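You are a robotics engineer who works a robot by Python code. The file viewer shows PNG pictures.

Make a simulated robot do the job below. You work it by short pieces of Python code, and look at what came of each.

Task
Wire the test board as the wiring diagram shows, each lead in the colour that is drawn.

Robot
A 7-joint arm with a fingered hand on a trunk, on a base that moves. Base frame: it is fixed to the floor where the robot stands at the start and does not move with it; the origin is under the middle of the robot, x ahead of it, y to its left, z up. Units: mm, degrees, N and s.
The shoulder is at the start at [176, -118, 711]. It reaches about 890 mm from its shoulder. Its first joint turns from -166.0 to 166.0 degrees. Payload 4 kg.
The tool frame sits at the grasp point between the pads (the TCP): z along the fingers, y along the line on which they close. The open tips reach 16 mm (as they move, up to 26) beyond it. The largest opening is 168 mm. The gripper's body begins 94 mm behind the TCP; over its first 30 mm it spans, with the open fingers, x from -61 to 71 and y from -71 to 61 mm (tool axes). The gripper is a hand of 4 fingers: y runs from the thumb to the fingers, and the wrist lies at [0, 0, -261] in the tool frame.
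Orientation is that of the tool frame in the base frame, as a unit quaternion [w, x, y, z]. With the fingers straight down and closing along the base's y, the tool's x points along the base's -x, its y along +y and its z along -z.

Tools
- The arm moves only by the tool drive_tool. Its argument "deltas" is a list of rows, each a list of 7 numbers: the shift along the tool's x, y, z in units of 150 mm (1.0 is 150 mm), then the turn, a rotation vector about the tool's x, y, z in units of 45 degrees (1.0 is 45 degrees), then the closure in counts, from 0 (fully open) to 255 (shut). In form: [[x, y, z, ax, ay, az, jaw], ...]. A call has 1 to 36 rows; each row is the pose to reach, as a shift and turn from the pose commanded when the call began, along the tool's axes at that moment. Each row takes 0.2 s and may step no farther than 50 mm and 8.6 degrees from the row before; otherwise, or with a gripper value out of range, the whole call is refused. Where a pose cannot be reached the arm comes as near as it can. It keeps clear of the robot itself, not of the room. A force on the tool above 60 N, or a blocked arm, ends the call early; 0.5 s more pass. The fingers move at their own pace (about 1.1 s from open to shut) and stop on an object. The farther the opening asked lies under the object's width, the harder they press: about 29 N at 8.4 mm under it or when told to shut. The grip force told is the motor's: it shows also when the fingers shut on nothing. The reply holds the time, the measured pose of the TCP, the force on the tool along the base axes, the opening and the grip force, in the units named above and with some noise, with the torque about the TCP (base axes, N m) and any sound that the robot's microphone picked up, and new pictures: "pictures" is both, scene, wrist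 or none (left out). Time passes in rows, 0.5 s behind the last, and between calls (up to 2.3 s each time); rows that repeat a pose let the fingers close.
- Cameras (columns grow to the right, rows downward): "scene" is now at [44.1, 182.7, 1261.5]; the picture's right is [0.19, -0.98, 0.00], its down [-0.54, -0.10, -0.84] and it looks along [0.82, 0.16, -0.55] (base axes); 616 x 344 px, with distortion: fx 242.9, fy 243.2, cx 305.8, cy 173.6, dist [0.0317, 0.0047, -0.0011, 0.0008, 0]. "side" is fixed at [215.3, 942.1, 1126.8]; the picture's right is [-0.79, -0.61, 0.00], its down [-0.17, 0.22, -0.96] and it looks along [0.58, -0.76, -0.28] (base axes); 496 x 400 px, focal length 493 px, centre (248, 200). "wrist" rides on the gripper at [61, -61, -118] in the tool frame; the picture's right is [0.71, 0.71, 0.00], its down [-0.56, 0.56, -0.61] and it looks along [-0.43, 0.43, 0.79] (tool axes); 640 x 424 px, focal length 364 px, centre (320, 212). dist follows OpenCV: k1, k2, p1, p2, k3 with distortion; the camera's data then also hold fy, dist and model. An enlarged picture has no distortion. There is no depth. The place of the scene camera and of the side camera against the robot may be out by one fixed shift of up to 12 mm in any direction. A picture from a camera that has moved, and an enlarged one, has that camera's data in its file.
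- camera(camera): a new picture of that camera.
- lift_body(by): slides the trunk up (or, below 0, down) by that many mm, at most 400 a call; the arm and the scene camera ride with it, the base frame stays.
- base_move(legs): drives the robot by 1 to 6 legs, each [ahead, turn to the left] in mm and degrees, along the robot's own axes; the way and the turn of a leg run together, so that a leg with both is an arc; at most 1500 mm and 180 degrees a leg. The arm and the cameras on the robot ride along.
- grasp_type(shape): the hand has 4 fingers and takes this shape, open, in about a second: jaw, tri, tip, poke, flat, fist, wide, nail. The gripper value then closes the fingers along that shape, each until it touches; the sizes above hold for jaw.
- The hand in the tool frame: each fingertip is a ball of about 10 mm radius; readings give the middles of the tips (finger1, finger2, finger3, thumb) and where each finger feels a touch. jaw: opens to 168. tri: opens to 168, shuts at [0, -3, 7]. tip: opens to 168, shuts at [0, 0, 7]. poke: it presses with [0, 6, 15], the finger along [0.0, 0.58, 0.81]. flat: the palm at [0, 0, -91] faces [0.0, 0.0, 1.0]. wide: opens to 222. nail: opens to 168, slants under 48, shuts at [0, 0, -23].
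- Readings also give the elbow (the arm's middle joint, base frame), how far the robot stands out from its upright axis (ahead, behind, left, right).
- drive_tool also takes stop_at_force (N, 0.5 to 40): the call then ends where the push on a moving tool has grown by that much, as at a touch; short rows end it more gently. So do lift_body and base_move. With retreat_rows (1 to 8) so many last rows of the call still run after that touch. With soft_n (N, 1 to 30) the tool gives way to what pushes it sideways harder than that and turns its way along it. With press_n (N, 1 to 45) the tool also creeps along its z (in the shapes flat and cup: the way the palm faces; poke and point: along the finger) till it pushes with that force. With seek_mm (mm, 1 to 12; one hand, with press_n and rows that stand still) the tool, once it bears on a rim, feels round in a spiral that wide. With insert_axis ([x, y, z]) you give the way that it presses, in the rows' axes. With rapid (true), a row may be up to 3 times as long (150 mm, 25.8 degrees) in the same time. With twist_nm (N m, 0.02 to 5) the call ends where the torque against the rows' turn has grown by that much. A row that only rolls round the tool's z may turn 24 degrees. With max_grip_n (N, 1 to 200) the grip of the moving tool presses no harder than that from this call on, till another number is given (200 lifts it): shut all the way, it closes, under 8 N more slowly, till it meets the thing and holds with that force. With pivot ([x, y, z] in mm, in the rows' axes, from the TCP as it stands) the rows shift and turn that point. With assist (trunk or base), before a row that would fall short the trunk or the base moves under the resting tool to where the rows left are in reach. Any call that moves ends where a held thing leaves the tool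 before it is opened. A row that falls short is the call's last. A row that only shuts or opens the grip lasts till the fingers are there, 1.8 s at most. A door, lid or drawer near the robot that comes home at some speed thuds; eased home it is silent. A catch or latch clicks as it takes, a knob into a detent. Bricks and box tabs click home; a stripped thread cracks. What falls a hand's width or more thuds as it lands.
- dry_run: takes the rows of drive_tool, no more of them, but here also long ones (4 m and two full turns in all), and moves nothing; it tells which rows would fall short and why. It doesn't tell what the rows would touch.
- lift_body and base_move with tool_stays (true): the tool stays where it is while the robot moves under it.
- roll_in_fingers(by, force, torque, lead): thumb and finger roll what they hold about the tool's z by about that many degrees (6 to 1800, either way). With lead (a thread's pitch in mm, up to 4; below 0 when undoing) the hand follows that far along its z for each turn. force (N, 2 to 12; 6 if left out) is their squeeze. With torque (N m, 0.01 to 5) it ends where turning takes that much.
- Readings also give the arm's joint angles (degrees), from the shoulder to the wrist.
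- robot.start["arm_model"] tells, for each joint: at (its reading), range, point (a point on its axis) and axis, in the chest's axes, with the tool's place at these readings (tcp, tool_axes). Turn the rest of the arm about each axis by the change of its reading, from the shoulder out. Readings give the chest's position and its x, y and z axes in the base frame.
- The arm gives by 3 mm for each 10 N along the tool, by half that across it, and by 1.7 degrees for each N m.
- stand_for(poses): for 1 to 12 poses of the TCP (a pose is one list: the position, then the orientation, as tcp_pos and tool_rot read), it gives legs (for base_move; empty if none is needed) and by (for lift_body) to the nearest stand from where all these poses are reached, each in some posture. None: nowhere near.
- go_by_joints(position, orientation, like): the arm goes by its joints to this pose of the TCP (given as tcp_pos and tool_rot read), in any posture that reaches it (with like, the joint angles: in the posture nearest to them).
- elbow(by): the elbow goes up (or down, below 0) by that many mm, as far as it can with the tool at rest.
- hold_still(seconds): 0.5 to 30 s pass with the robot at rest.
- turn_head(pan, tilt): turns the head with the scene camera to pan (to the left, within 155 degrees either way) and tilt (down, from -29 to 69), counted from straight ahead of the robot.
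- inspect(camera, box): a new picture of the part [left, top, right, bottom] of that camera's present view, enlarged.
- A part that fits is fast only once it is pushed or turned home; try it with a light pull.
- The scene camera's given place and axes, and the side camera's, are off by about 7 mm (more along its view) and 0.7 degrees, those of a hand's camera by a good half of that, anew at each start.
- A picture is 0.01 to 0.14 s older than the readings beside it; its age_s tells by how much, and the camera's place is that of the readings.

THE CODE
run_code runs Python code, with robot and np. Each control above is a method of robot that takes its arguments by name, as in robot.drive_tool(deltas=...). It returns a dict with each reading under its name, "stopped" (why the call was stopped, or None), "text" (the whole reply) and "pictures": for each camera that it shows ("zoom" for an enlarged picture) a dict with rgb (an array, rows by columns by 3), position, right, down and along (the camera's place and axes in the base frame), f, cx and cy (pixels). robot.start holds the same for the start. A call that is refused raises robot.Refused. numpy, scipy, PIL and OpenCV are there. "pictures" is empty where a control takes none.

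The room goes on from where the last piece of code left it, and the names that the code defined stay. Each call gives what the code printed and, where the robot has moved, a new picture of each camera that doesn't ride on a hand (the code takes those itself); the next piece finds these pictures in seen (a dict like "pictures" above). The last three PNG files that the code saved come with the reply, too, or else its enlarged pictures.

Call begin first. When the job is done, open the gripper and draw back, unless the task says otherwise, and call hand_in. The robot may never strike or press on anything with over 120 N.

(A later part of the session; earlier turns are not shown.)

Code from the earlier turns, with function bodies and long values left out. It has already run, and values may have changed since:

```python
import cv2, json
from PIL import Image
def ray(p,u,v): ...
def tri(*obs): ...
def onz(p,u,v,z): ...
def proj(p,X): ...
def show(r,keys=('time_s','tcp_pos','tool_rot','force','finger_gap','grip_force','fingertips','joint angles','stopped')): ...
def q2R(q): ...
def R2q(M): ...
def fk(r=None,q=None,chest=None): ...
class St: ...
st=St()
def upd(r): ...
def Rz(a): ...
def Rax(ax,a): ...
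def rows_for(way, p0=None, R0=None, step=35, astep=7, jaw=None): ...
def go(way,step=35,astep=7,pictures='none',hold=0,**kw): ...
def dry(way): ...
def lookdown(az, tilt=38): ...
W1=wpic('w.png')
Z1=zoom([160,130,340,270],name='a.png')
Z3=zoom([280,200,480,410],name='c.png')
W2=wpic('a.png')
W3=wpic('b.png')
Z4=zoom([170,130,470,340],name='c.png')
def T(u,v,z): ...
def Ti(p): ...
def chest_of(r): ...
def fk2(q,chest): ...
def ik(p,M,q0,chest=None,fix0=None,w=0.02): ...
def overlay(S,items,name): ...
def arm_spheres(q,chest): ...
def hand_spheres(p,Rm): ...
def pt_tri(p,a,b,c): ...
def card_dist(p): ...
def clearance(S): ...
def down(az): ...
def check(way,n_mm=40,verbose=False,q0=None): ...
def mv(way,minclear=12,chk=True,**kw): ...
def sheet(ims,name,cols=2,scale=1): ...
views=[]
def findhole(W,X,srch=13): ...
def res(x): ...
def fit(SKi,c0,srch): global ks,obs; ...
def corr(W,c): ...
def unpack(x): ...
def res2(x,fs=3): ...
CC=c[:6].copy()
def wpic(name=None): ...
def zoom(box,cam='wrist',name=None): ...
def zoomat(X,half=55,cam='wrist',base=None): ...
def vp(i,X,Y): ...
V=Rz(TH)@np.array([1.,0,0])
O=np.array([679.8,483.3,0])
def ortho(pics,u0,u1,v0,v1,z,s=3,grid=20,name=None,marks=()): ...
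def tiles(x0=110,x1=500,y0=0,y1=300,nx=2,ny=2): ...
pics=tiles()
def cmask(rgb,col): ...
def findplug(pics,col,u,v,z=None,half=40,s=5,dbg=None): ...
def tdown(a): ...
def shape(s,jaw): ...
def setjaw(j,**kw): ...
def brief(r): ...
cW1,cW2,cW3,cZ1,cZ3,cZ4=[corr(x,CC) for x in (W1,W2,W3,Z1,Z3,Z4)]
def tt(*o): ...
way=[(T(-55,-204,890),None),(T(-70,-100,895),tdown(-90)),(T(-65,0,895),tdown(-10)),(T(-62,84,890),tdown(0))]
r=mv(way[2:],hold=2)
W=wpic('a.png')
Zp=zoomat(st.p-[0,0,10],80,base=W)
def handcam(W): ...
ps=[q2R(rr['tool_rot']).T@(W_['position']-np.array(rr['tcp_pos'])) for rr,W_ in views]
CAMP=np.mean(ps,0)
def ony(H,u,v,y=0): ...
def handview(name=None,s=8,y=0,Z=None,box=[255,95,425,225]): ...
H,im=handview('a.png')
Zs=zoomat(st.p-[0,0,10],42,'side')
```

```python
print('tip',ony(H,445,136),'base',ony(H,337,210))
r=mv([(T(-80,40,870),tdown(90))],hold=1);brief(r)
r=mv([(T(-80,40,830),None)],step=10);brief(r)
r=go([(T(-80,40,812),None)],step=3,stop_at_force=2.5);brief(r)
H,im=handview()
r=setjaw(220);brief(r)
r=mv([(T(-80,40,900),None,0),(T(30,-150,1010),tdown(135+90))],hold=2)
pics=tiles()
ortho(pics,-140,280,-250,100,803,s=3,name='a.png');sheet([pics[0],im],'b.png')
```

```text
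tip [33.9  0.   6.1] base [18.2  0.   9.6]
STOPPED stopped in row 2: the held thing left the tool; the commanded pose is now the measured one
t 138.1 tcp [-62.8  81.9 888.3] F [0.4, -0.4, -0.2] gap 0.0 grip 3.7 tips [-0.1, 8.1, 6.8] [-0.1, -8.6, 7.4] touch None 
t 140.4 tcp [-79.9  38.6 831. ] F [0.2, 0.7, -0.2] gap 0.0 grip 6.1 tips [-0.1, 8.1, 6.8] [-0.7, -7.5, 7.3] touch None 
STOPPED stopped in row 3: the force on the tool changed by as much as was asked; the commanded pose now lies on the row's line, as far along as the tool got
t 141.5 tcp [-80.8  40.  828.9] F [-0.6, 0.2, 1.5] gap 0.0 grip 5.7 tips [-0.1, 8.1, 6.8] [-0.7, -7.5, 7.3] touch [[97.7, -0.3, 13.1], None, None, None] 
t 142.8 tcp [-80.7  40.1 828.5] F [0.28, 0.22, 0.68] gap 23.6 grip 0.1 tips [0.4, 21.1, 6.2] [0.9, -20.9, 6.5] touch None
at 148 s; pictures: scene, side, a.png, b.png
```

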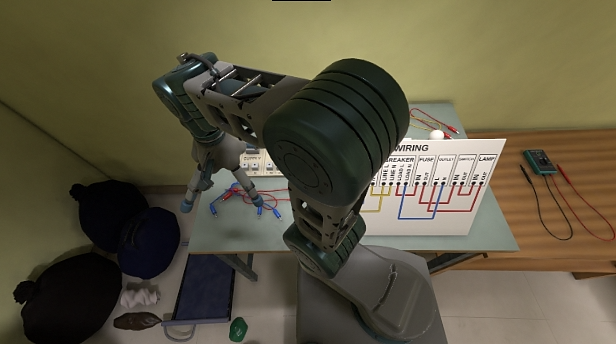

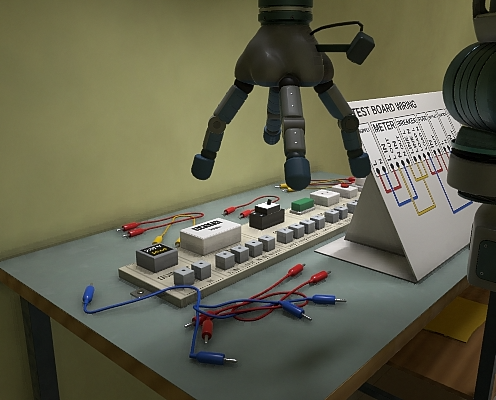

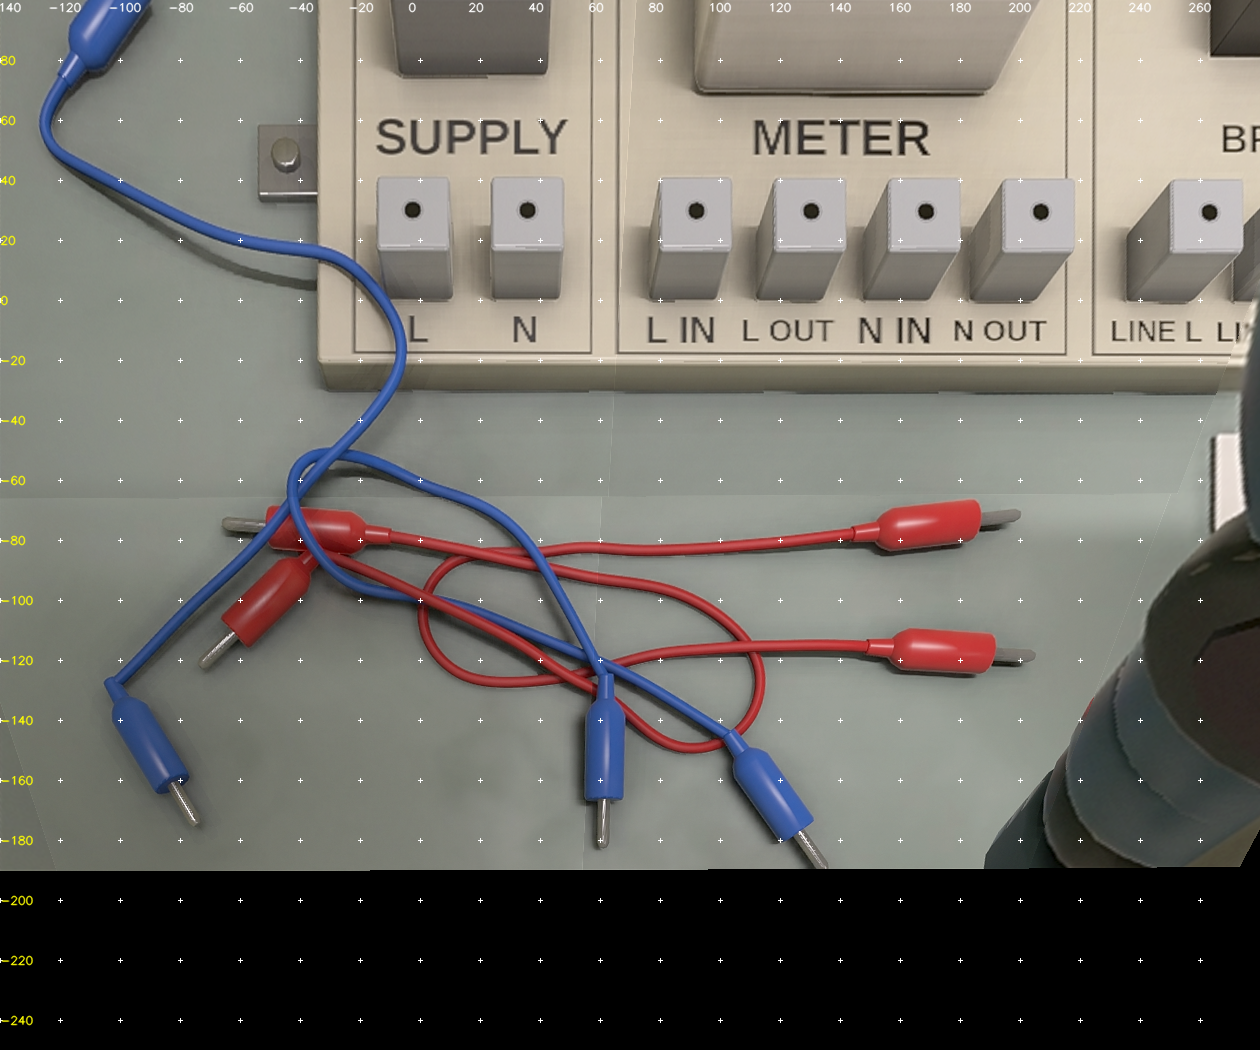

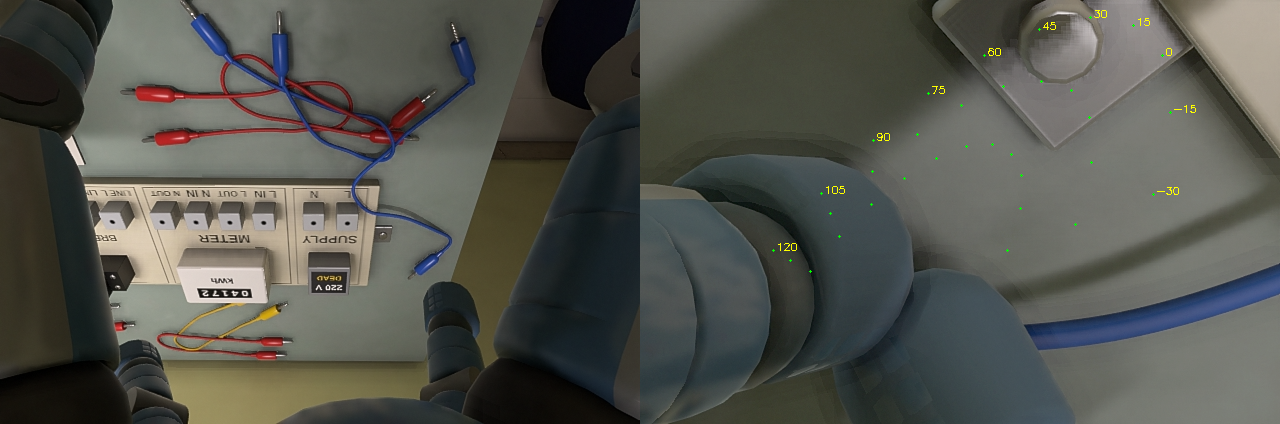

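```python
class Halt(Exception): pass
def go(way,step=35,astep=7,pictures='none',hold=0,expect=False,**kw):
    rows,j=rows_for(way,step=step,astep=astep)
    rows+= [rows[-1]]*hold
    assert len(rows)<=36,len(rows)
    r=robot.drive_tool(deltas=rows,pictures=pictures,**kw);st.jaw=j;upd(r)
    if r['stopped']:
        if not(expect and 'as much as was asked' in r['stopped']): brief(r);raise Halt(r['stopped'])
    elif not any(k in kw for k in('press_n','soft_n')):
        e=np.linalg.norm(st.p-np.array(way[-1][0]))
        if e>8: brief(r);raise Halt('short by %.1f: %s'%(e,r['text'][-300:]))
    return r
r=mv([(T(30,-120,960),tdown(135+90))],hold=1)
ims=[]
for sh in ['flat','fist','poke','wide','nail']:
    r=upd(robot.grasp_type(shape=sh));st.jaw=0
    print(sh,r['finger_gap'],r['fingertips'])
    for j in [120,200,235,255]:
        r=setjaw(j,max_grip_n=5)
        print(j,r['finger_gap'],r['grip_force'],r['fingertips'])
        if j==235: ims.append(zoomat(st.p+[0,0,40],110,'side'))
    setjaw(0)
r=upd(robot.grasp_type(shape='tip'));setjaw(235);ims.append(zoomat(st.p+[0,0,40],110,'side'))
sheet(ims,'a.png',cols=3)
```

```text
flat 0.0 [[33.1, 0.5, 17.9], [-0.2, 35.1, 17.0], [-33.4, 0.0, 18.6], [-0.3, 23.4, -4.6]]
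120 160.3 0.0 [[24.9, 0.2, 17.2], [0.5, 36.8, 18.3], [-25.6, -0.5, 16.5], [0.4, 24.0, -5.0]]
200 160.3 0.0 [[24.9, 0.2, 17.2], [0.5, 36.8, 18.3], [-25.6, -0.5, 16.5], [0.4, 24.0, -5.0]]
235 160.3 0.1 [[24.9, 0.2, 17.2], [0.5, 36.8, 18.3], [-25.6, -0.5, 16.5], [0.4, 24.0, -5.0]]
255 160.3 0.1 [[24.9, 0.2, 17.2], [0.5, 36.8, 18.3], [-25.6, -0.5, 16.5], [0.4, 24.0, -5.0]]
fist 0.0 [[6.0, -0.2, 7.5], [-0.2, 16.9, 12.5], [-6.5, 0.5, 8.5], [-0.3, 11.3, -5.5]]
120 0.0 0.1 [[6.6, 0.0, 2.8], [-0.3, 16.2, 10.4], [-5.6, -0.2, 4.6], [-0.4, 11.0, -7.5]]
200 0.0 0.1 [[6.6, 0.0, 2.8], [-0.3, 16.2, 10.4], [-5.6, -0.2, 4.6], [-0.4, 11.0, -7.5]]
235 0.0 0.1 [[6.6, 0.0, 2.8], [-0.3, 16.2, 10.4], [-5.6, -0.2, 4.6], [-0.4, 11.0, -7.5]]
255 0.0 0.0 [[6.6, 0.0, 2.8], [-0.3, 16.2, 10.4], [-5.6, -0.2, 4.6], [-0.4, 11.0, -7.5]]
poke 0.0 [[20.1, 0.1, -24.2], [-0.9, 19.1, -22.4], [-18.9, 0.8, -25.6], [0.5, 2.2, 5.8]]
120 0.0 0.1 [[19.9, 0.1, -25.4], [0.0, 20.2, -26.7], [-20.5, -0.2, -25.9], [-0.1, 0.2, 6.8]]
200 0.0 0.0 [[19.9, 0.1, -25.4], [0.0, 20.2, -26.7], [-20.5, -0.2, -25.9], [-0.1, 0.2, 6.8]]
235 0.0 0.1 [[19.9, 0.1, -25.4], [0.0, 20.2, -26.7], [-20.5, -0.2, -25.9], [-0.1, 0.2, 6.8]]
255 0.0 0.0 [[19.9, 0.1, -25.4], [0.0, 20.2, -26.7], [-20.5, -0.2, -25.9], [-0.1, 0.2, 6.8]]
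wide 218.2 [[116.5, 0.0, -8.4], [0.1, 116.9, -8.5], [-117.3, 0.0, -7.5], [-0.4, -117.0, -7.0]]
120 117.2 0.1 [[68.4, -0.6, 7.4], [0.3, 66.6, 7.1], [-67.8, -0.4, 7.8], [0.0, -67.6, 7.0]]
200 47.2 0.0 [[33.2, 0.0, 6.4], [0.0, 33.2, 7.0], [-33.4, 0.7, 6.9], [0.0, -34.2, 7.8]]
235 17.5 0.1 [[17.2, -0.2, 5.7], [0.3, 16.4, 5.9], [-17.8, 0.5, 6.2], [-0.2, -18.0, 6.0]]
255 0.0 5.2 [[11.2, -0.5, 8.9], [-0.3, 10.0, 8.6], [-11.8, 0.1, 8.2], [-0.7, -8.6, 8.4]]
nail 168.0 [[124.4, 0.4, -12.7], [-0.4, 95.0, 5.8], [-124.1, 0.8, -11.7], [-0.1, -94.0, 7.1]]
120 88.3 0.0 [[124.4, 0.4, -12.7], [-0.1, 53.9, 7.2], [-124.1, 0.8, -11.7], [0.1, -53.0, 5.3]]
200 37.0 0.1 [[122.7, 0.0, -12.0], [-0.6, 28.2, -23.5], [-122.8, -0.5, -12.4], [0.6, -27.9, -23.1]]
235 14.7 0.0 [[117.8, -0.7, -7.8], [-0.1, 14.4, -25.3], [-117.9, 0.1, -8.0], [0.1, -16.0, -25.3]]
255 0.2 5.4 [[116.1, 0.2, -5.8], [0.1, 8.2, -23.7], [-116.0, -0.4, -6.2], [0.4, -7.0, -23.6]]
at 241 s; pictures: scene, side, a.png
```

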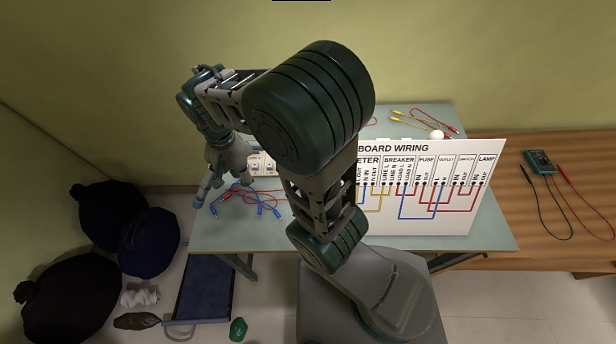

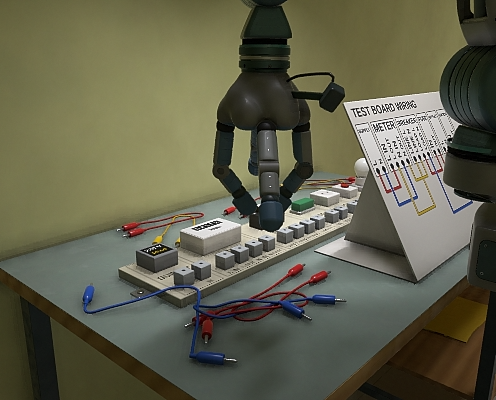

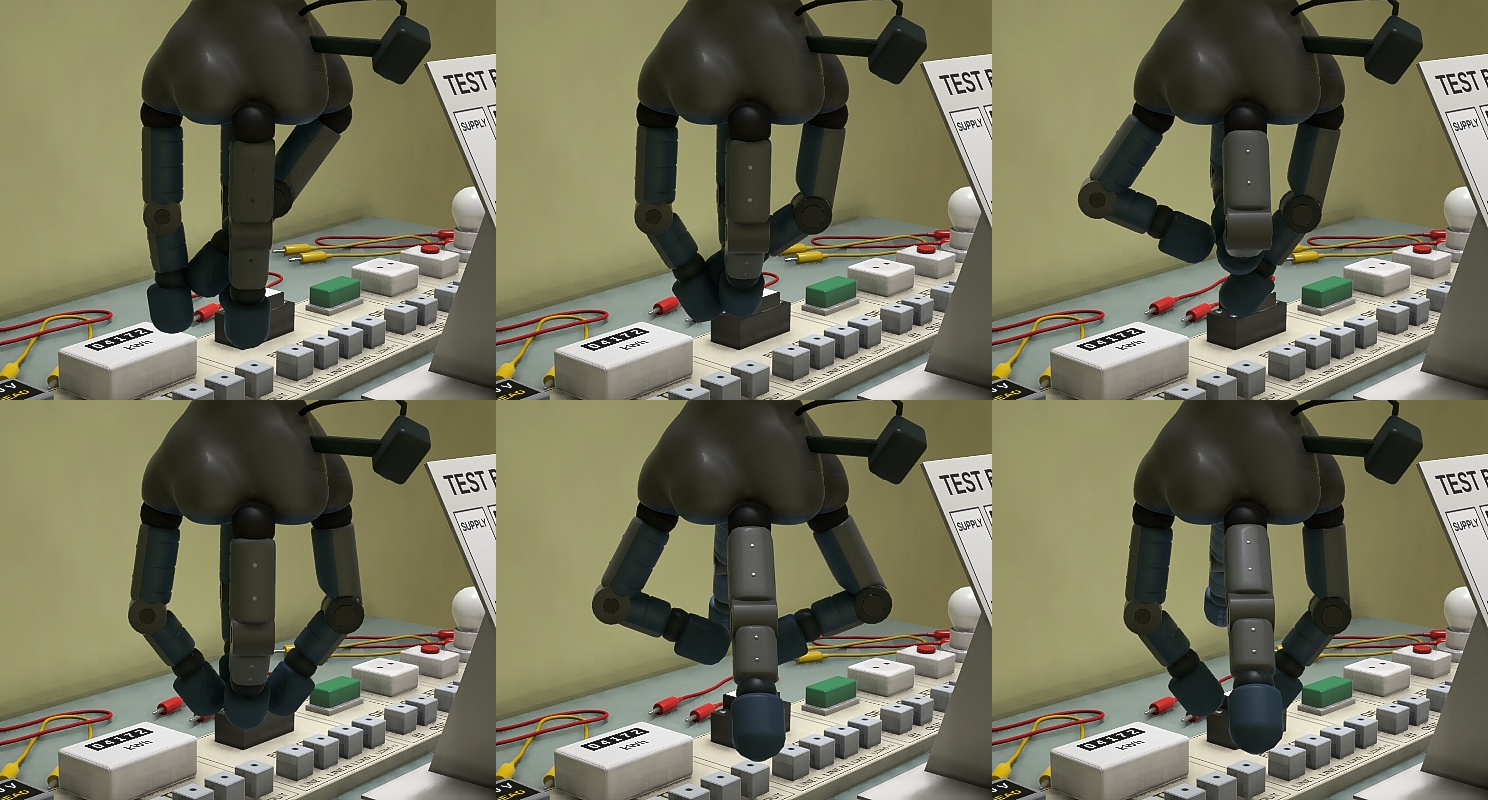

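```python
upd(robot.grasp_type(shape='nail'));st.jaw=0
r=setjaw(215,max_grip_n=200);print(r['fingertips'])
r=mv([(T(40,-222,900),tdown(180)),(T(40,-222,825),None)],hold=1);brief(r)
r=go([(T(40,-222,790),None)],step=3,stop_at_force=2,expect=True);brief(r);print(r['fingertips'])
for f in (3,6,10):
    r=setjaw(215,press_n=f,n=10);brief(r);print(r['fingertips'])
Zs=zoomat(st.p+[0,0,40],130,'side');Image.fromarray(Zs['rgb']).save('a.png')
r=go([(st.p+[0,0,50],None)],hold=1);brief(r);print(r['fingertips'])
```

```text
[[122.8, 0.6, -12.0], [0.3, 21.6, -24.3], [-123.5, 0.5, -12.8], [-0.2, -21.8, -23.0]]
t 247.8 tcp [  39.4 -221.2  825.3] F [-0.1, 0.1, 0.8] gap 26.5 grip 0.0 tips [-0.2, 22.6, -22.9] [0.0, -23.3, -23.2] touch None 
t 250.7 tcp [  39.  -221.7  796.4] F [-0.2, -0.3, 0.2] gap 26.5 grip 0.1 tips [-0.2, 22.6, -22.9] [0.0, -23.3, -23.2] touch [[124.3, -0.3, -4.6], None, None, None] 
[[124.5, -0.1, -13.0], [-0.2, 22.6, -22.9], [-124.9, 0.3, -13.7], [0.0, -23.3, -23.2]]
t 253.0 tcp [  39.7 -222.5  794.1] F [-0.01, 0.32, 2.61] gap 26.5 grip 0.1 tips [-0.2, 22.6, -22.9] [0.0, -23.3, -23.2] touch [[124.5, 0.2, -5.5], None, [-123.6, -0.3, -5.2], None] 
[[125.3, -0.7, -12.9], [-0.2, 22.6, -22.9], [-124.9, 0.3, -13.7], [0.0, -23.3, -23.2]]
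t 255.5 tcp [  37.7 -220.8  795. ] F [-0.14, 0.05, 5.23] gap 26.5 grip 0.1 tips [-0.2, 22.6, -22.9] [0.0, -23.3, -23.2] touch [[120.9, 0.8, -5.1], None, [-124.7, 0.0, -6.5], None] 
[[122.4, 0.3, -12.1], [-0.2, 22.6, -22.9], [-124.8, 0.0, -13.5], [0.0, -23.3, -23.2]]
t 258.0 tcp [  39.9 -221.7  794.2] F [-0.33, -1.01, 9.66] gap 26.5 grip 0.1 tips [-0.2, 22.6, -22.9] [0.0, -23.3, -23.2] touch [[124.7, -0.1, -5.4], None, [-127.0, -0.3, -7.3], None] 
[[123.4, -0.4, -12.7], [-0.2, 22.6, -22.9], [-126.5, -0.3, -14.0], [0.0, -23.3, -23.2]]
t 258.9 tcp [  39.1 -222.4  842.3] F [0.5, 0.1, 0.5] gap 26.5 grip 0.1 tips [-0.2, 22.6, -22.9] [0.0, -23.3, -23.2] touch None 
[[123.4, -0.4, -12.7], [-0.2, 22.6, -22.9], [-124.2, 0.1, -12.3], [0.0, -23.3, -23.2]]
at 259 s; pictures: scene, side, a.png
```

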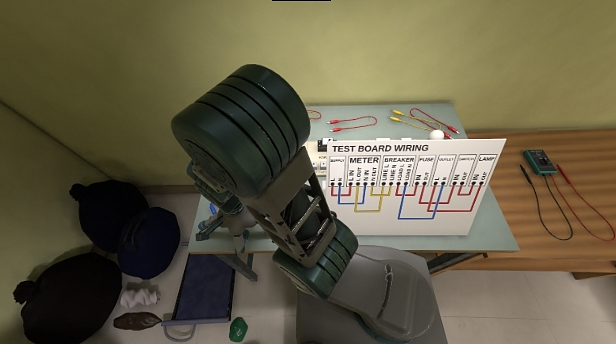

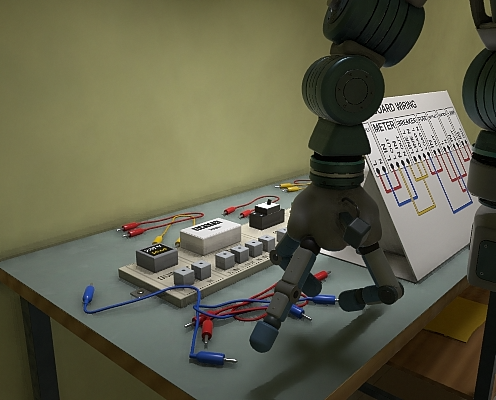

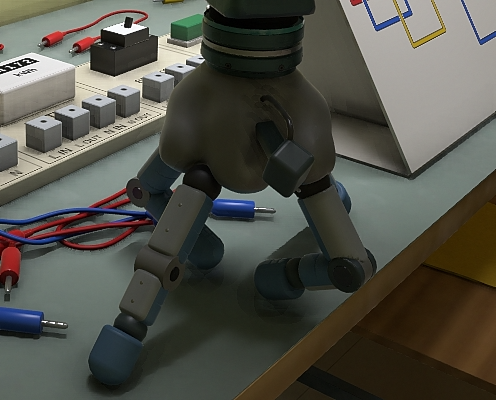

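```python
ZT=799.6
r=mv([(T(0,-150,930),None)]);upd(robot.grasp_type(shape='tip'));st.jaw=0;setjaw(220)
r=mv([(T(-70,0,900),tdown(110)),(T(-103,92,868),tdown(55))],hold=2)
W=wpic('a.png');Zp=zoomat(T(-103,92,806),80,base=W)
pl=findplug([W,Zp],'b',-103,92,z=806);print(pl['F'],pl['ang'],pl['w'])
pl0=findplug(pics,'b',-103,92,z=806);print(pl0['F'],pl0['ang'],pl0['w'])
sheet([pl['im'],pl0['im'],Zp],'b.png',cols=3)
```

```text
[-91.9  99.1] 45.65194833231391 12.89246611480245
[-92.6 106.2] 55.41702324444831 16.785176209482657
at 269 s; pictures: scene, side, a.png, b.png
```

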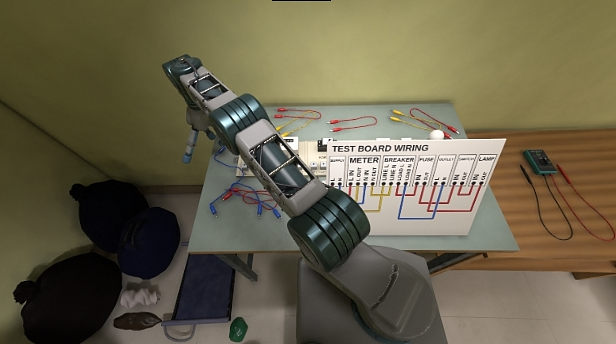

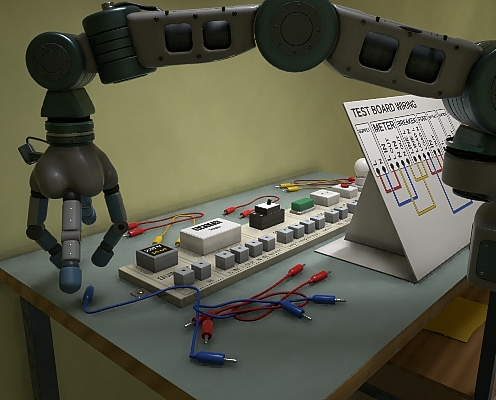

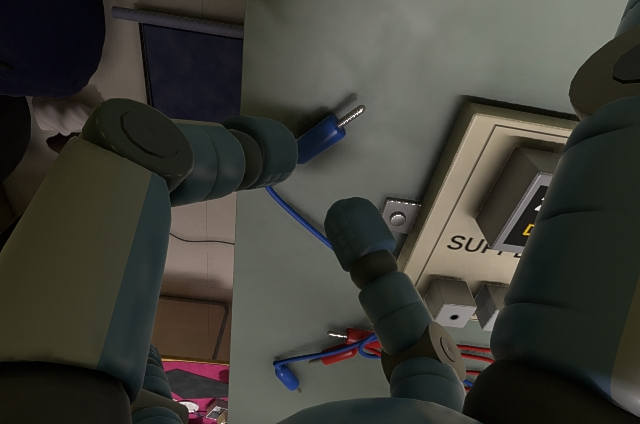

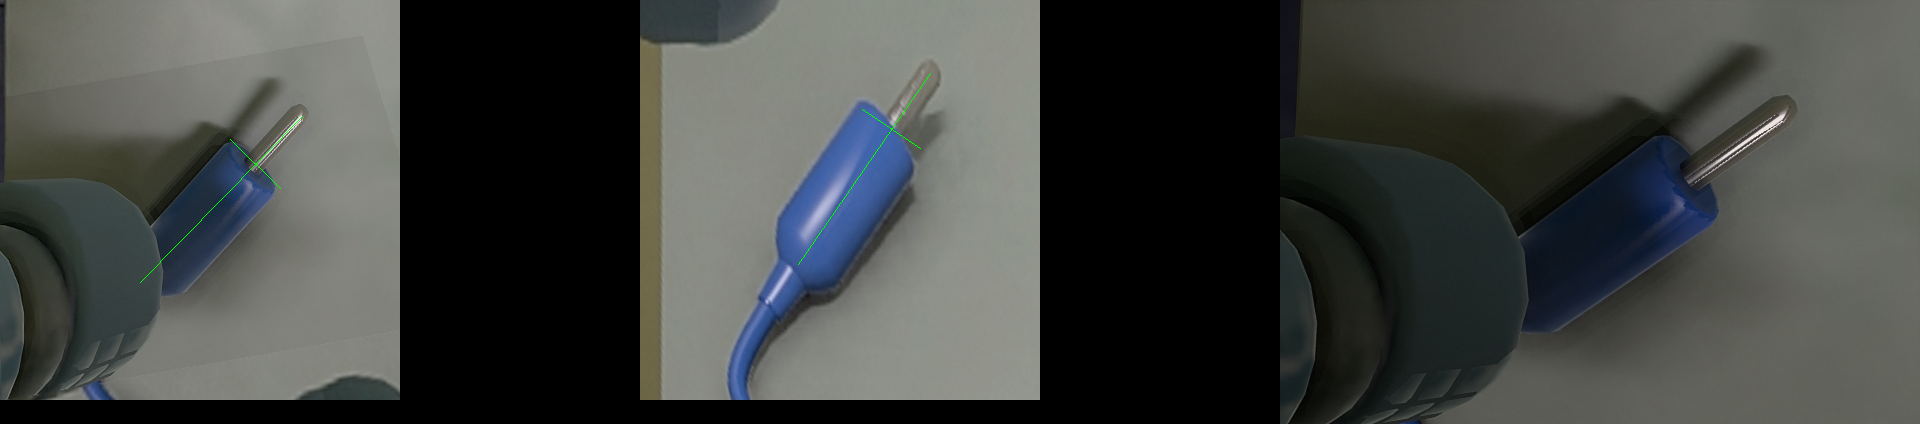

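```python
def opx(p,u,v,z,x,y,half=40,s=5):
    X=T(u-half+x/s,v+half-y/s,z);c=proj(p,X);return (p,c[0],c[1])
print('tip',tt(opx(W,-103,92,806,304,106),opx(pics[0],-103,92,806,934-640,63)))
print('base',tt(opx(W,-103,92,806,254,169),opx(pics[0],-103,92,806,890-640,133)))
r=mv([(T(-100,100,900),tdown(55),0)],hold=2)
W2_=wpic('a.png');Zp2=zoomat(T(-103,92,806),60,base=W2_)
Zs=zoomat(T(-103,92,806),42,'side')
sheet([Zp2,Zs],'b.png')
```

```text
tip (array([-82.7, 113. , 811.5]), [0.6, 0.6])
base (array([-92. , 100.4, 810.4]), [0.8, 0.8])
at 270 s; pictures: scene, side, a.png, b.png
```

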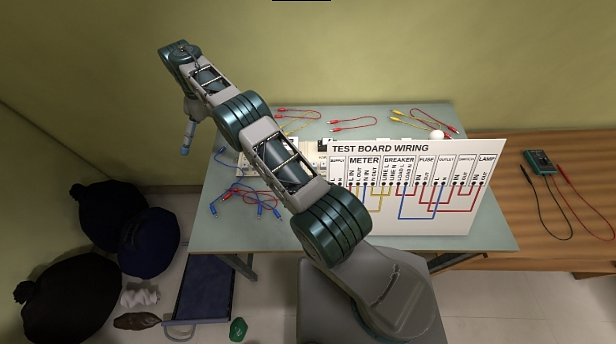

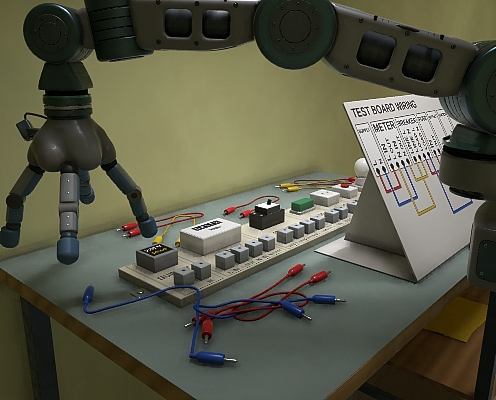

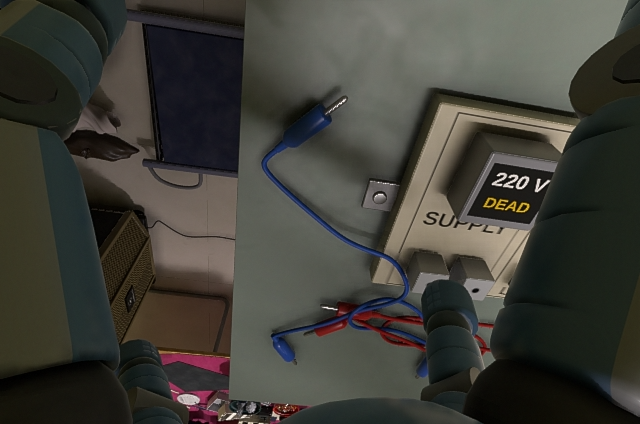

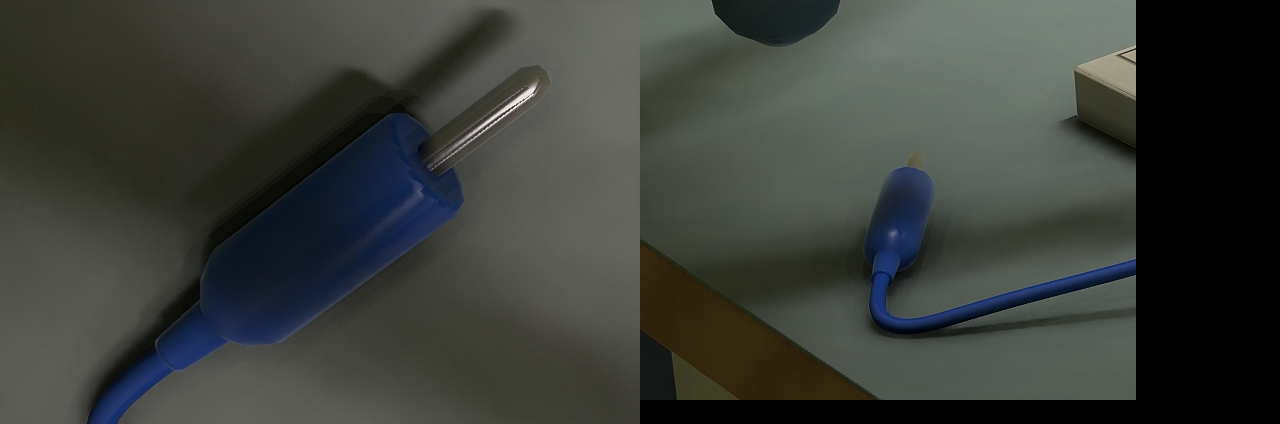

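```python
a,e1=tt(opx(W,-103,92,806,304,106),opx(pics[0],-103,92,806,934-640,63),(Zp2,544,71));b,e2=tt((Zp2,168,355),opx(pics[0],-103,92,806,127,303))
print(a,e1,b,e2,np.linalg.norm(a-b))
d=(a-b)[:2];d/=np.linalg.norm(d);ang=np.degrees(np.arctan2(d[1],d[0]));G=a[:2]-d*35;print(G,ang)
def pick(G,ang,M=None,press=6,grip=5):
    M=tdown(ang) if M is None else M
    r=mv([(T(*G,max(st.p[2],850)),M,220),(T(*G,830),M,220)],hold=2)
    r=go([(T(*G,830),M),(T(*G,810),M)],step=4,stop_at_force=2.5,expect=True);brief(r)
    r=setjaw(220,press_n=press,n=4)
    r=setjaw(255,press_n=press,max_grip_n=grip,n=8);brief(r)
    return r
r=pick(G,ang)
r=go([(st.p+[0,0,16],None)],step=8,hold=1);brief(r);print(r['fingertips'])
H,im=handview('a.png')
```

```text
[-82.7 113.3 811.3] [0.8, 0.4, 0.5] [-117.8   71.3  806.1] [0.2, 0.2] 55.024647297729466
[-105.1   86.5] 50.09490348674986
t 273.1 tcp [-105.6   87.3  817.9] F [-0.4, -0.9, 2.3] gap 23.4 grip 0.1 tips [0.4, 20.9, 5.4] [0.6, -20.9, 6.9] touch [None, [-1.9, 20.6, 18.3], None, [-2.8, -21.4, 18.3]] 
t 276.4 tcp [-105.8   87.2  817.5] F [-0.41, -0.24, 5.93] gap 9.7 grip 4.9 tips [0.3, 14.2, 5.5] [-0.4, -11.9, 6.8] touch [None, [-0.6, 11.5, 12.6], None, [-0.3, -7.6, 9.8]] 
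t 277.1 tcp [-106.5   85.8  831.2] F [1.4, 0.6, -0.8] gap 9.1 grip 5.2 tips [0.7, 14.8, 5.5] [-0.4, -11.9, 6.8] touch [None, [0.0, 6.3, 8.2], None, [0.5, -5.3, 8.4]] 
[[102.3, 0.3, 2.9], [0.7, 14.8, 5.5], [-102.7, -0.6, 3.2], [-0.4, -11.9, 6.8]]
at 277 s; pictures: scene, side, a.png
```

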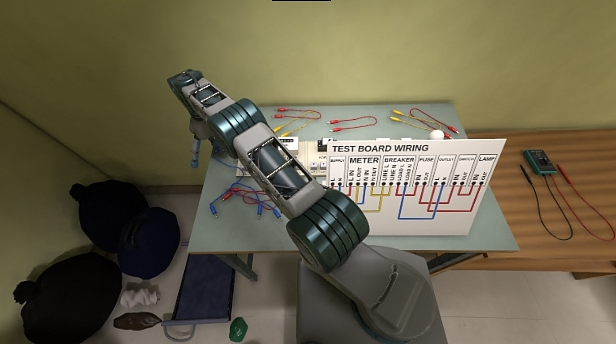

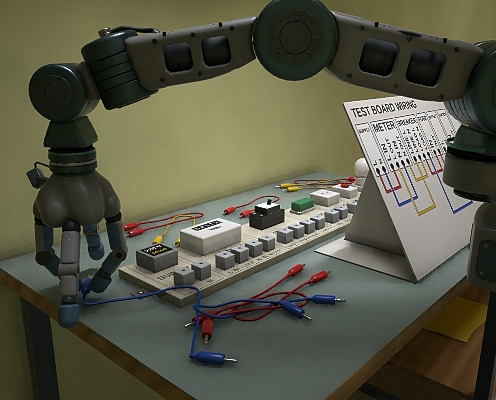

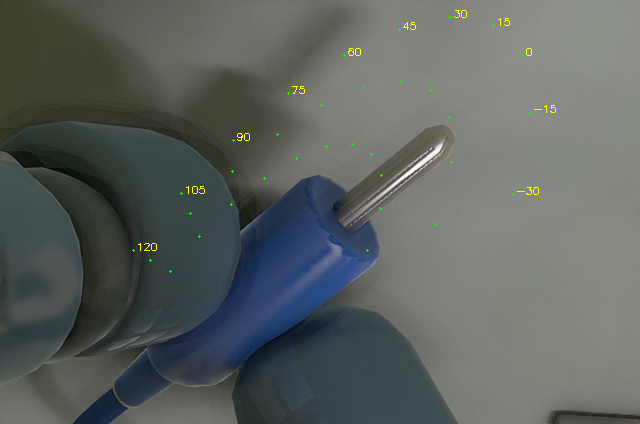

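```python
print(ony(H,448,132,1.2),ony(H,346,220,1.2),ony(H,124,397,1.2))
ims=[]
for g in (10,20):
    r=setjaw(255,max_grip_n=g,n=5);brief(r);print(r['fingertips'][0],r['fingertips'][2])
    ims.append(handview()[1])
sheet(ims,'a.png')
```

```text
[33.8  1.2  9. ] [18.4  1.2  8.5] [-21.2   1.2  10.8]
t 278.2 tcp [-106.4   85.9  831.5] F [0.17, 0.07, -0.3] gap 9.0 grip 10.5 tips [0.0, 14.2, 5.7] [-0.1, -11.4, 6.3] touch [None, [0.2, 7.5, 7.5], None, [-0.1, -3.4, 7.2]] 
[98.2, -0.1, 4.8] [-98.6, 0.1, 4.8]
t 279.3 tcp [-106.4   85.9  831.5] F [-0.14, 0.1, -0.13] gap 8.8 grip 19.7 tips [-0.1, 12.9, 5.7] [-0.1, -11.4, 6.3] touch [None, [-0.6, 8.2, 8.6], None, [0.2, -5.6, 7.9]] 
[97.5, -0.1, 4.3] [-98.6, 0.1, 4.8]
at 279 s; pictures: scene, side, a.png
```

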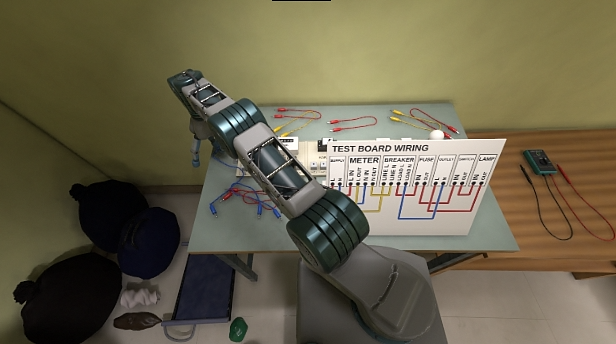

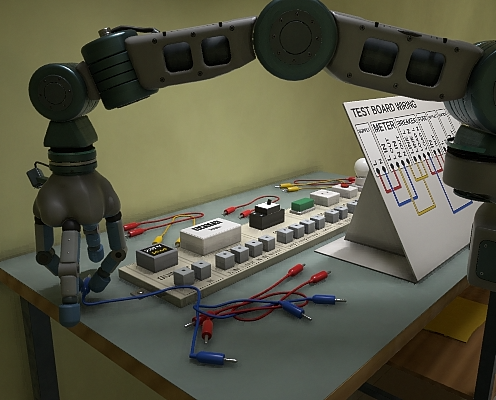

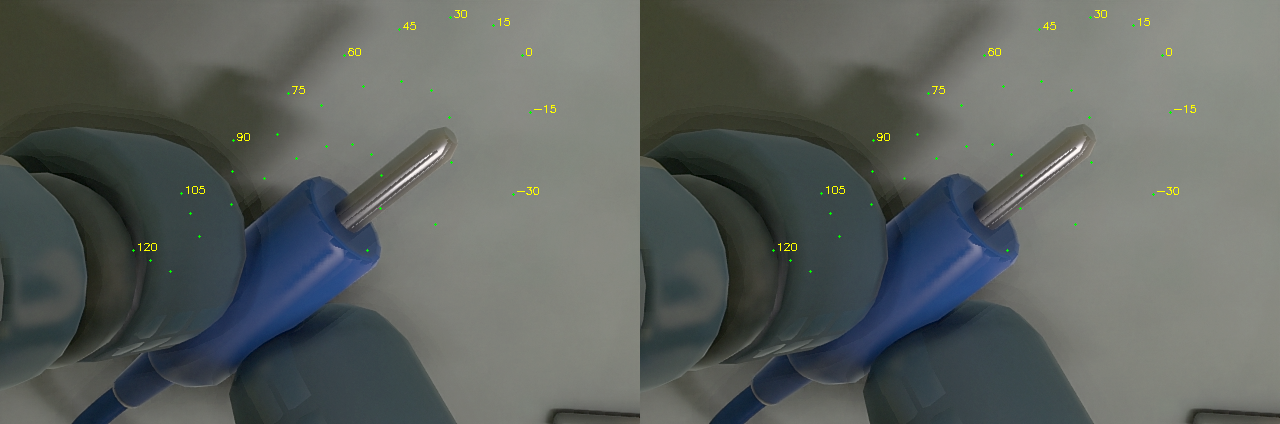

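```python
def tilted(a,beta):
    # upright tool, x toward table angle a, x end tipped down by beta
    return tdown(a)@Rax([0,1,0],-beta)
M=tilted(0,12);print((M@[1,0,0]).round(2).tolist(),Ti(O+M@[34,0,9]))
tip=np.array([33.8,1.2,9.])
def tcp_for(pt_tool,X,M): return X-M@np.array(pt_tool)
r=mv([(T(-95,85,885),tdown(25)),(tcp_for(tip,T(-17,84,868),M),M),(tcp_for(tip,T(-15,84,837),M),M)],step=20,hold=2);brief(r)
H,im=handview();Zs=zoomat(T(0,84,840),80,'side');sheet([im,Zs],'a.png')
```

```text
[-0.09, -0.97, -0.21] [ 31.4  -0.  -15.9]
Traceback (most recent call last):
  File "code40", line 8, in <module>
    r=mv([(T(-95,85,885),tdown(25)),(tcp_for(tip,T(-17,84,868),M),M),(tcp_for(tip,T(-15,84,837),M),M)],step=20,hold=2);brief(r)
  File "code18", line 18, in mv
    if c['clear'][0]<minclear or c['err']>3: raise RuntimeError(str(c))
                                             ^^^^^^^^^^^^^^^^^^^^^^^^^^
RuntimeError: {'clear': (101, 'link0-card'), 'err': np.float64(41.5), 'lim': 1, 'q': [-52.0, 11.0, 85.0, 3.0, 83.0, 98.0, 138.0]}
at 279 s; pictures: none, as the robot has not moved
```

```python
print(st.r['joint angles'])
way=[(T(-95,85,885),tdown(25)),(tcp_for(tip,T(-17,84,868),M),M),(tcp_for(tip,T(-15,84,837),M),M)]
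for i in range(1,4): print(check(way[:i]))
print(dry(way))
```

```text
[-53.7, 11.8, 70.2, 39.6, 0.6, 70.1, 171.3]
{'clear': (135, 'elbow-card'), 'err': np.float64(0.0), 'lim': 1, 'q': [-67.0, 26.0, 80.0, 10.0, 24.0, 90.0, 171.0]}
{'clear': (101, 'link0-card'), 'err': np.float64(24.9), 'lim': 1, 'q': [-55.0, 15.0, 82.0, 3.0, 83.0, 99.0, 137.0]}
{'clear': (101, 'link0-card'), 'err': np.float64(41.5), 'lim': 1, 'q': [-52.0, 11.0, 85.0, 3.0, 83.0, 98.0, 138.0]}
would fall short: row 2, 3, 4 (row 2: joint 4 at its end (1 is at the shoulder); short by 9.0 mm and 6.0 degrees; another posture of the arm reaches the last pose; with assist the robot looks for a place from which the rows are in reach)
fingertips at the last pose, as now bent (base frame): [[762.0, 428.0, 827.0], [757.0, 523.0, 846.0], [778.0, 618.0, 868.0], [781.0, 521.0, 846.0]]
at 279 s; pictures: scene, side
```

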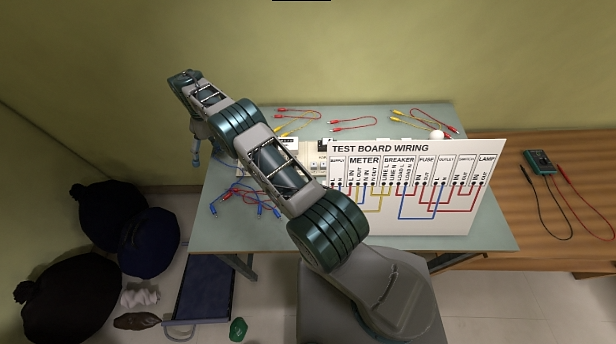

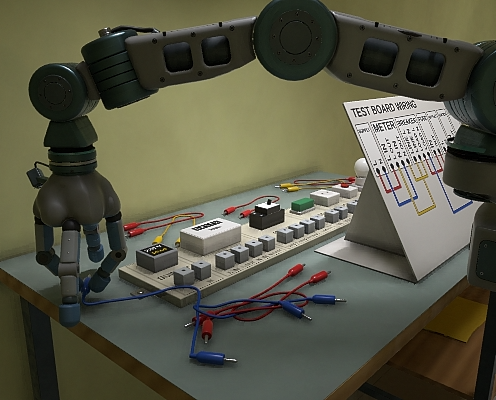

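```python
M=tilted(90,12)
way=[(T(-95,80,890),tdown(70)),(tcp_for(tip,T(17,50,875),M),M),(tcp_for(tip,T(17,55,850),M),M),(tcp_for(tip,T(17,55.5,837),M),M)]
print(check(way))
r=mv(way[:3],step=20,hold=1);brief(r)
r=mv(way[3:],step=5,hold=2,stop_at_force=3);brief(r)
H,im=handview();Zs=zoomat(T(17,40,840),70,'side');sheet([im,Zs],'a.png')
```

```text
{'clear': (114, 'link0-card'), 'err': np.float64(0.0), 'lim': 11, 'q': [-52.0, 22.0, 46.0, 82.0, -12.0, 62.0, 129.0]}
t 282.3 tcp [ 16.9  23.7 864.9] F [-0.1, 0.2, 0.2] gap 8.2 grip 20.5 tips [-0.8, 10.3, 5.2] [-0.1, -9.6, 5.0] touch [None, [0.4, 5.2, 8.1], None, [-0.8, -4.4, 8.1]] 
t 283.6 tcp [ 15.2  26.5 852.5] F [0.04, 0.05, -0.05] gap 8.2 grip 20.2 tips [-0.8, 10.3, 5.2] [-0.1, -9.6, 5.0] touch [None, [0.4, 4.7, 8.4], None, [-0.3, -3.8, 7.6]]
at 284 s; pictures: scene, side, a.png
```

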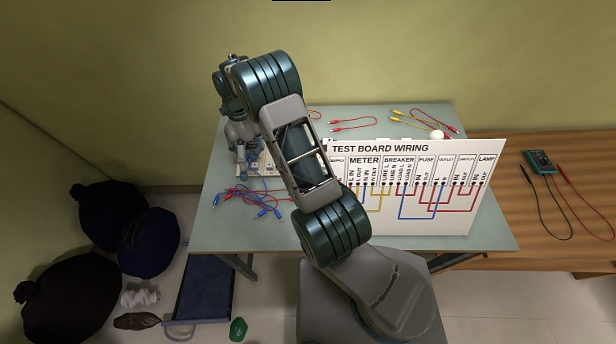

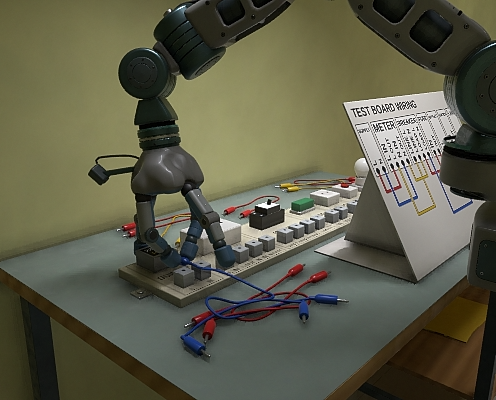

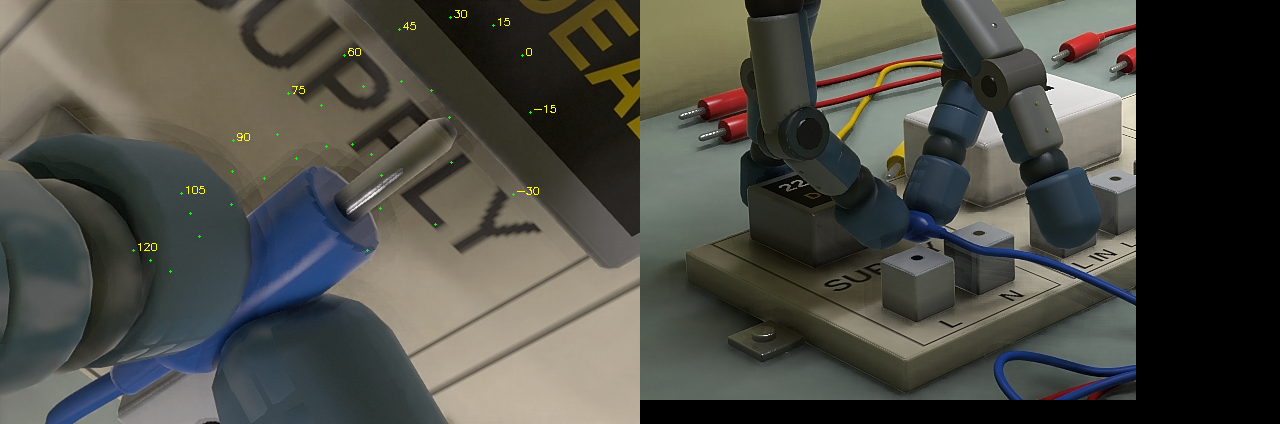

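```python
print(ony(H,450,125),ony(H,345,208))
r=setjaw(255,max_grip_n=4,n=3);brief(r)
H,im0=handview()
M=st.R.copy()
r=go([(st.p+V*7,M)],step=0.8,stop_at_force=1.2,expect=True);brief(r);print(r['stopped'])
H,im=handview();Zs=zoomat(T(17,40,840),45,'side');sheet([im0,im,Zs],'a.png',cols=3)
```

```text
[34.8  0.   7.5] [19.4  0.   8.6]
t 284.7 tcp [ 14.9  26.6 852.2] F [-0.15, 0.04, 0.04] gap 8.8 grip 4.5 tips [0.2, 13.1, 5.4] [0.2, -11.3, 6.5] touch [None, [0.3, 7.0, 8.8], None, [0.3, -4.2, 8.5]] 
t 286.2 tcp [ 15.9  27.7 851.4] F [-1.1, -0.4, 0.7] gap 7.8 grip 4.2 tips [0.2, 13.1, 5.4] [0.2, -11.3, 6.5] touch [None, [-0.1, 6.2, 9.6], None, [0.6, -4.3, 9.0]] 
stopped in row 5: the force on the tool changed by as much as was asked; the commanded pose now lies on the row's line, as far along as the tool got
at 286 s; pictures: scene, side, a.png
```

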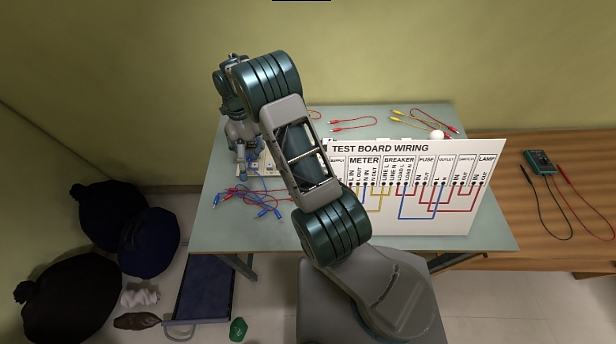

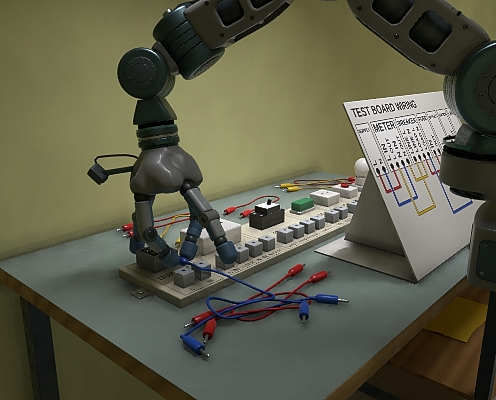

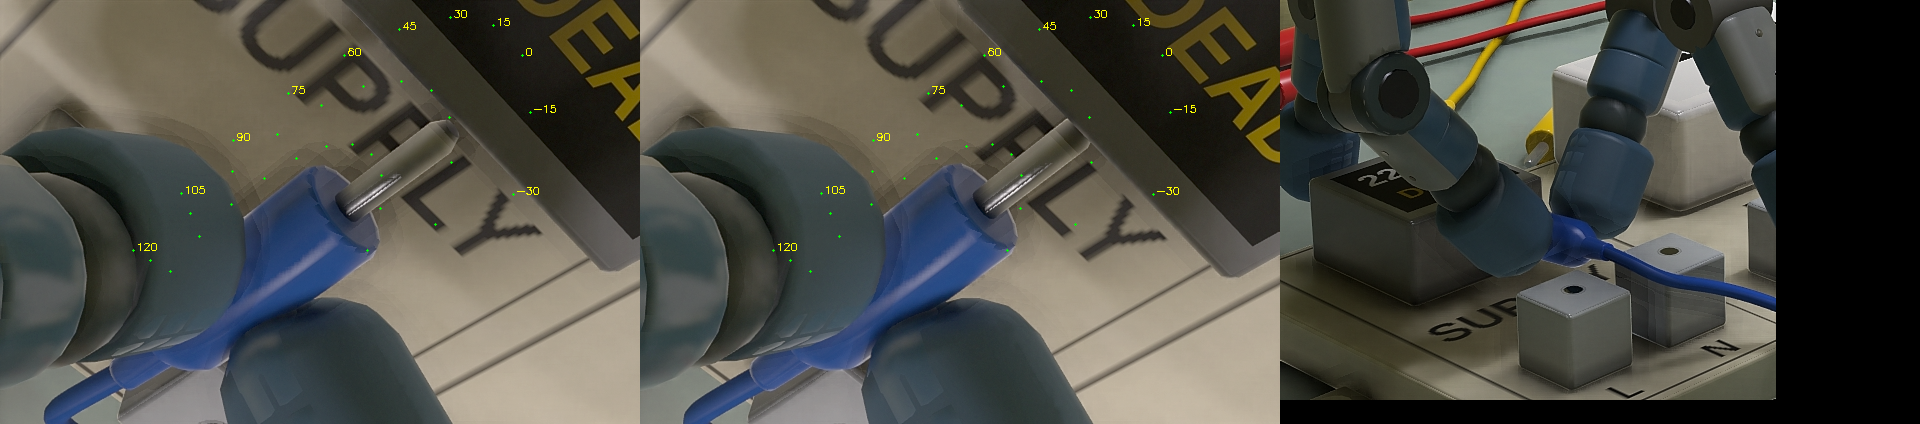

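```python
p0=st.p.copy();M0=st.R.copy();Ltip=33
def arcpt(a,a0=8,pre=0.5): return p0+V*(Ltip*(np.cos(np.radians(a0))-np.cos(np.radians(a)))+pre)+np.array([0,0,Ltip*(np.sin(np.radians(a))-np.sin(np.radians(a0)))])
r=go([(arcpt(a),M0) for a in (8,11,14,17,20,24,28,32,35)],hold=1);brief(r)
H,im=handview();Zs=zoomat(T(17,40,845),45,'side');sheet([im,Zs],'a.png',cols=2)
```

```text
t 288.4 tcp [ 13.9  32.5 863.8] F [-0.6, -0.4, 0.2] gap 0.0 grip 3.8 tips [-0.1, 9.6, 7.9] [-0.2, -7.8, 7.4] touch None 
Traceback (most recent call last):
  File "code44", line 4, in <module>
    r=go([(arcpt(a),M0) for a in (8,11,14,17,20,24,28,32,35)],hold=1);brief(r)
  File "code34", line 9, in go
    if not(expect and 'as much as was asked' in r['stopped']): brief(r);raise Halt(r['stopped'])
                                                                        ^^^^^^^^^^^^^^^^^^^^^^^^
Halt: stopped in row 9: the held thing left the tool; the commanded pose is now the measured one
at 288 s; pictures: scene, side
```

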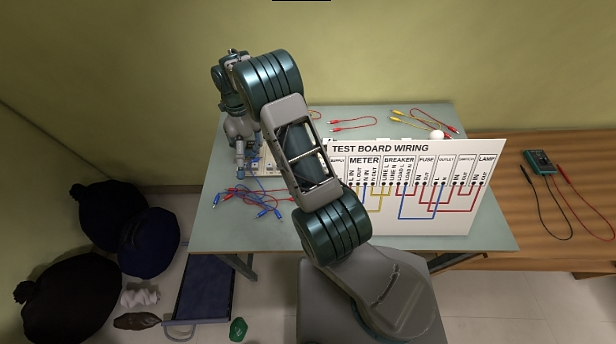

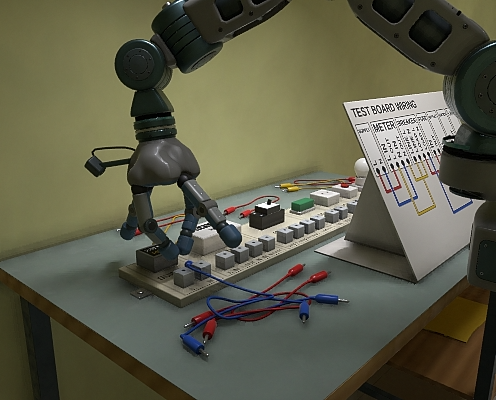

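```python
r=mv([(st.p+[0,0,40],tdown(90),180)],hold=2);brief(r)
W=wpic();Zp=zoomat(T(17,25,830),70,base=W);Zs=zoomat(T(17,25,830),42,'side');sheet([W,Zp,Zs],'a.png',cols=3)
```

```text
t 289.7 tcp [ 14.9  31.8 902.6] F [-0.08, -0.36, -0.11] gap 49.1 grip 0.0 tips [-0.5, 34.0, 8.1] [0.3, -34.8, 6.7] touch None
at 290 s; pictures: scene, side, a.png
```

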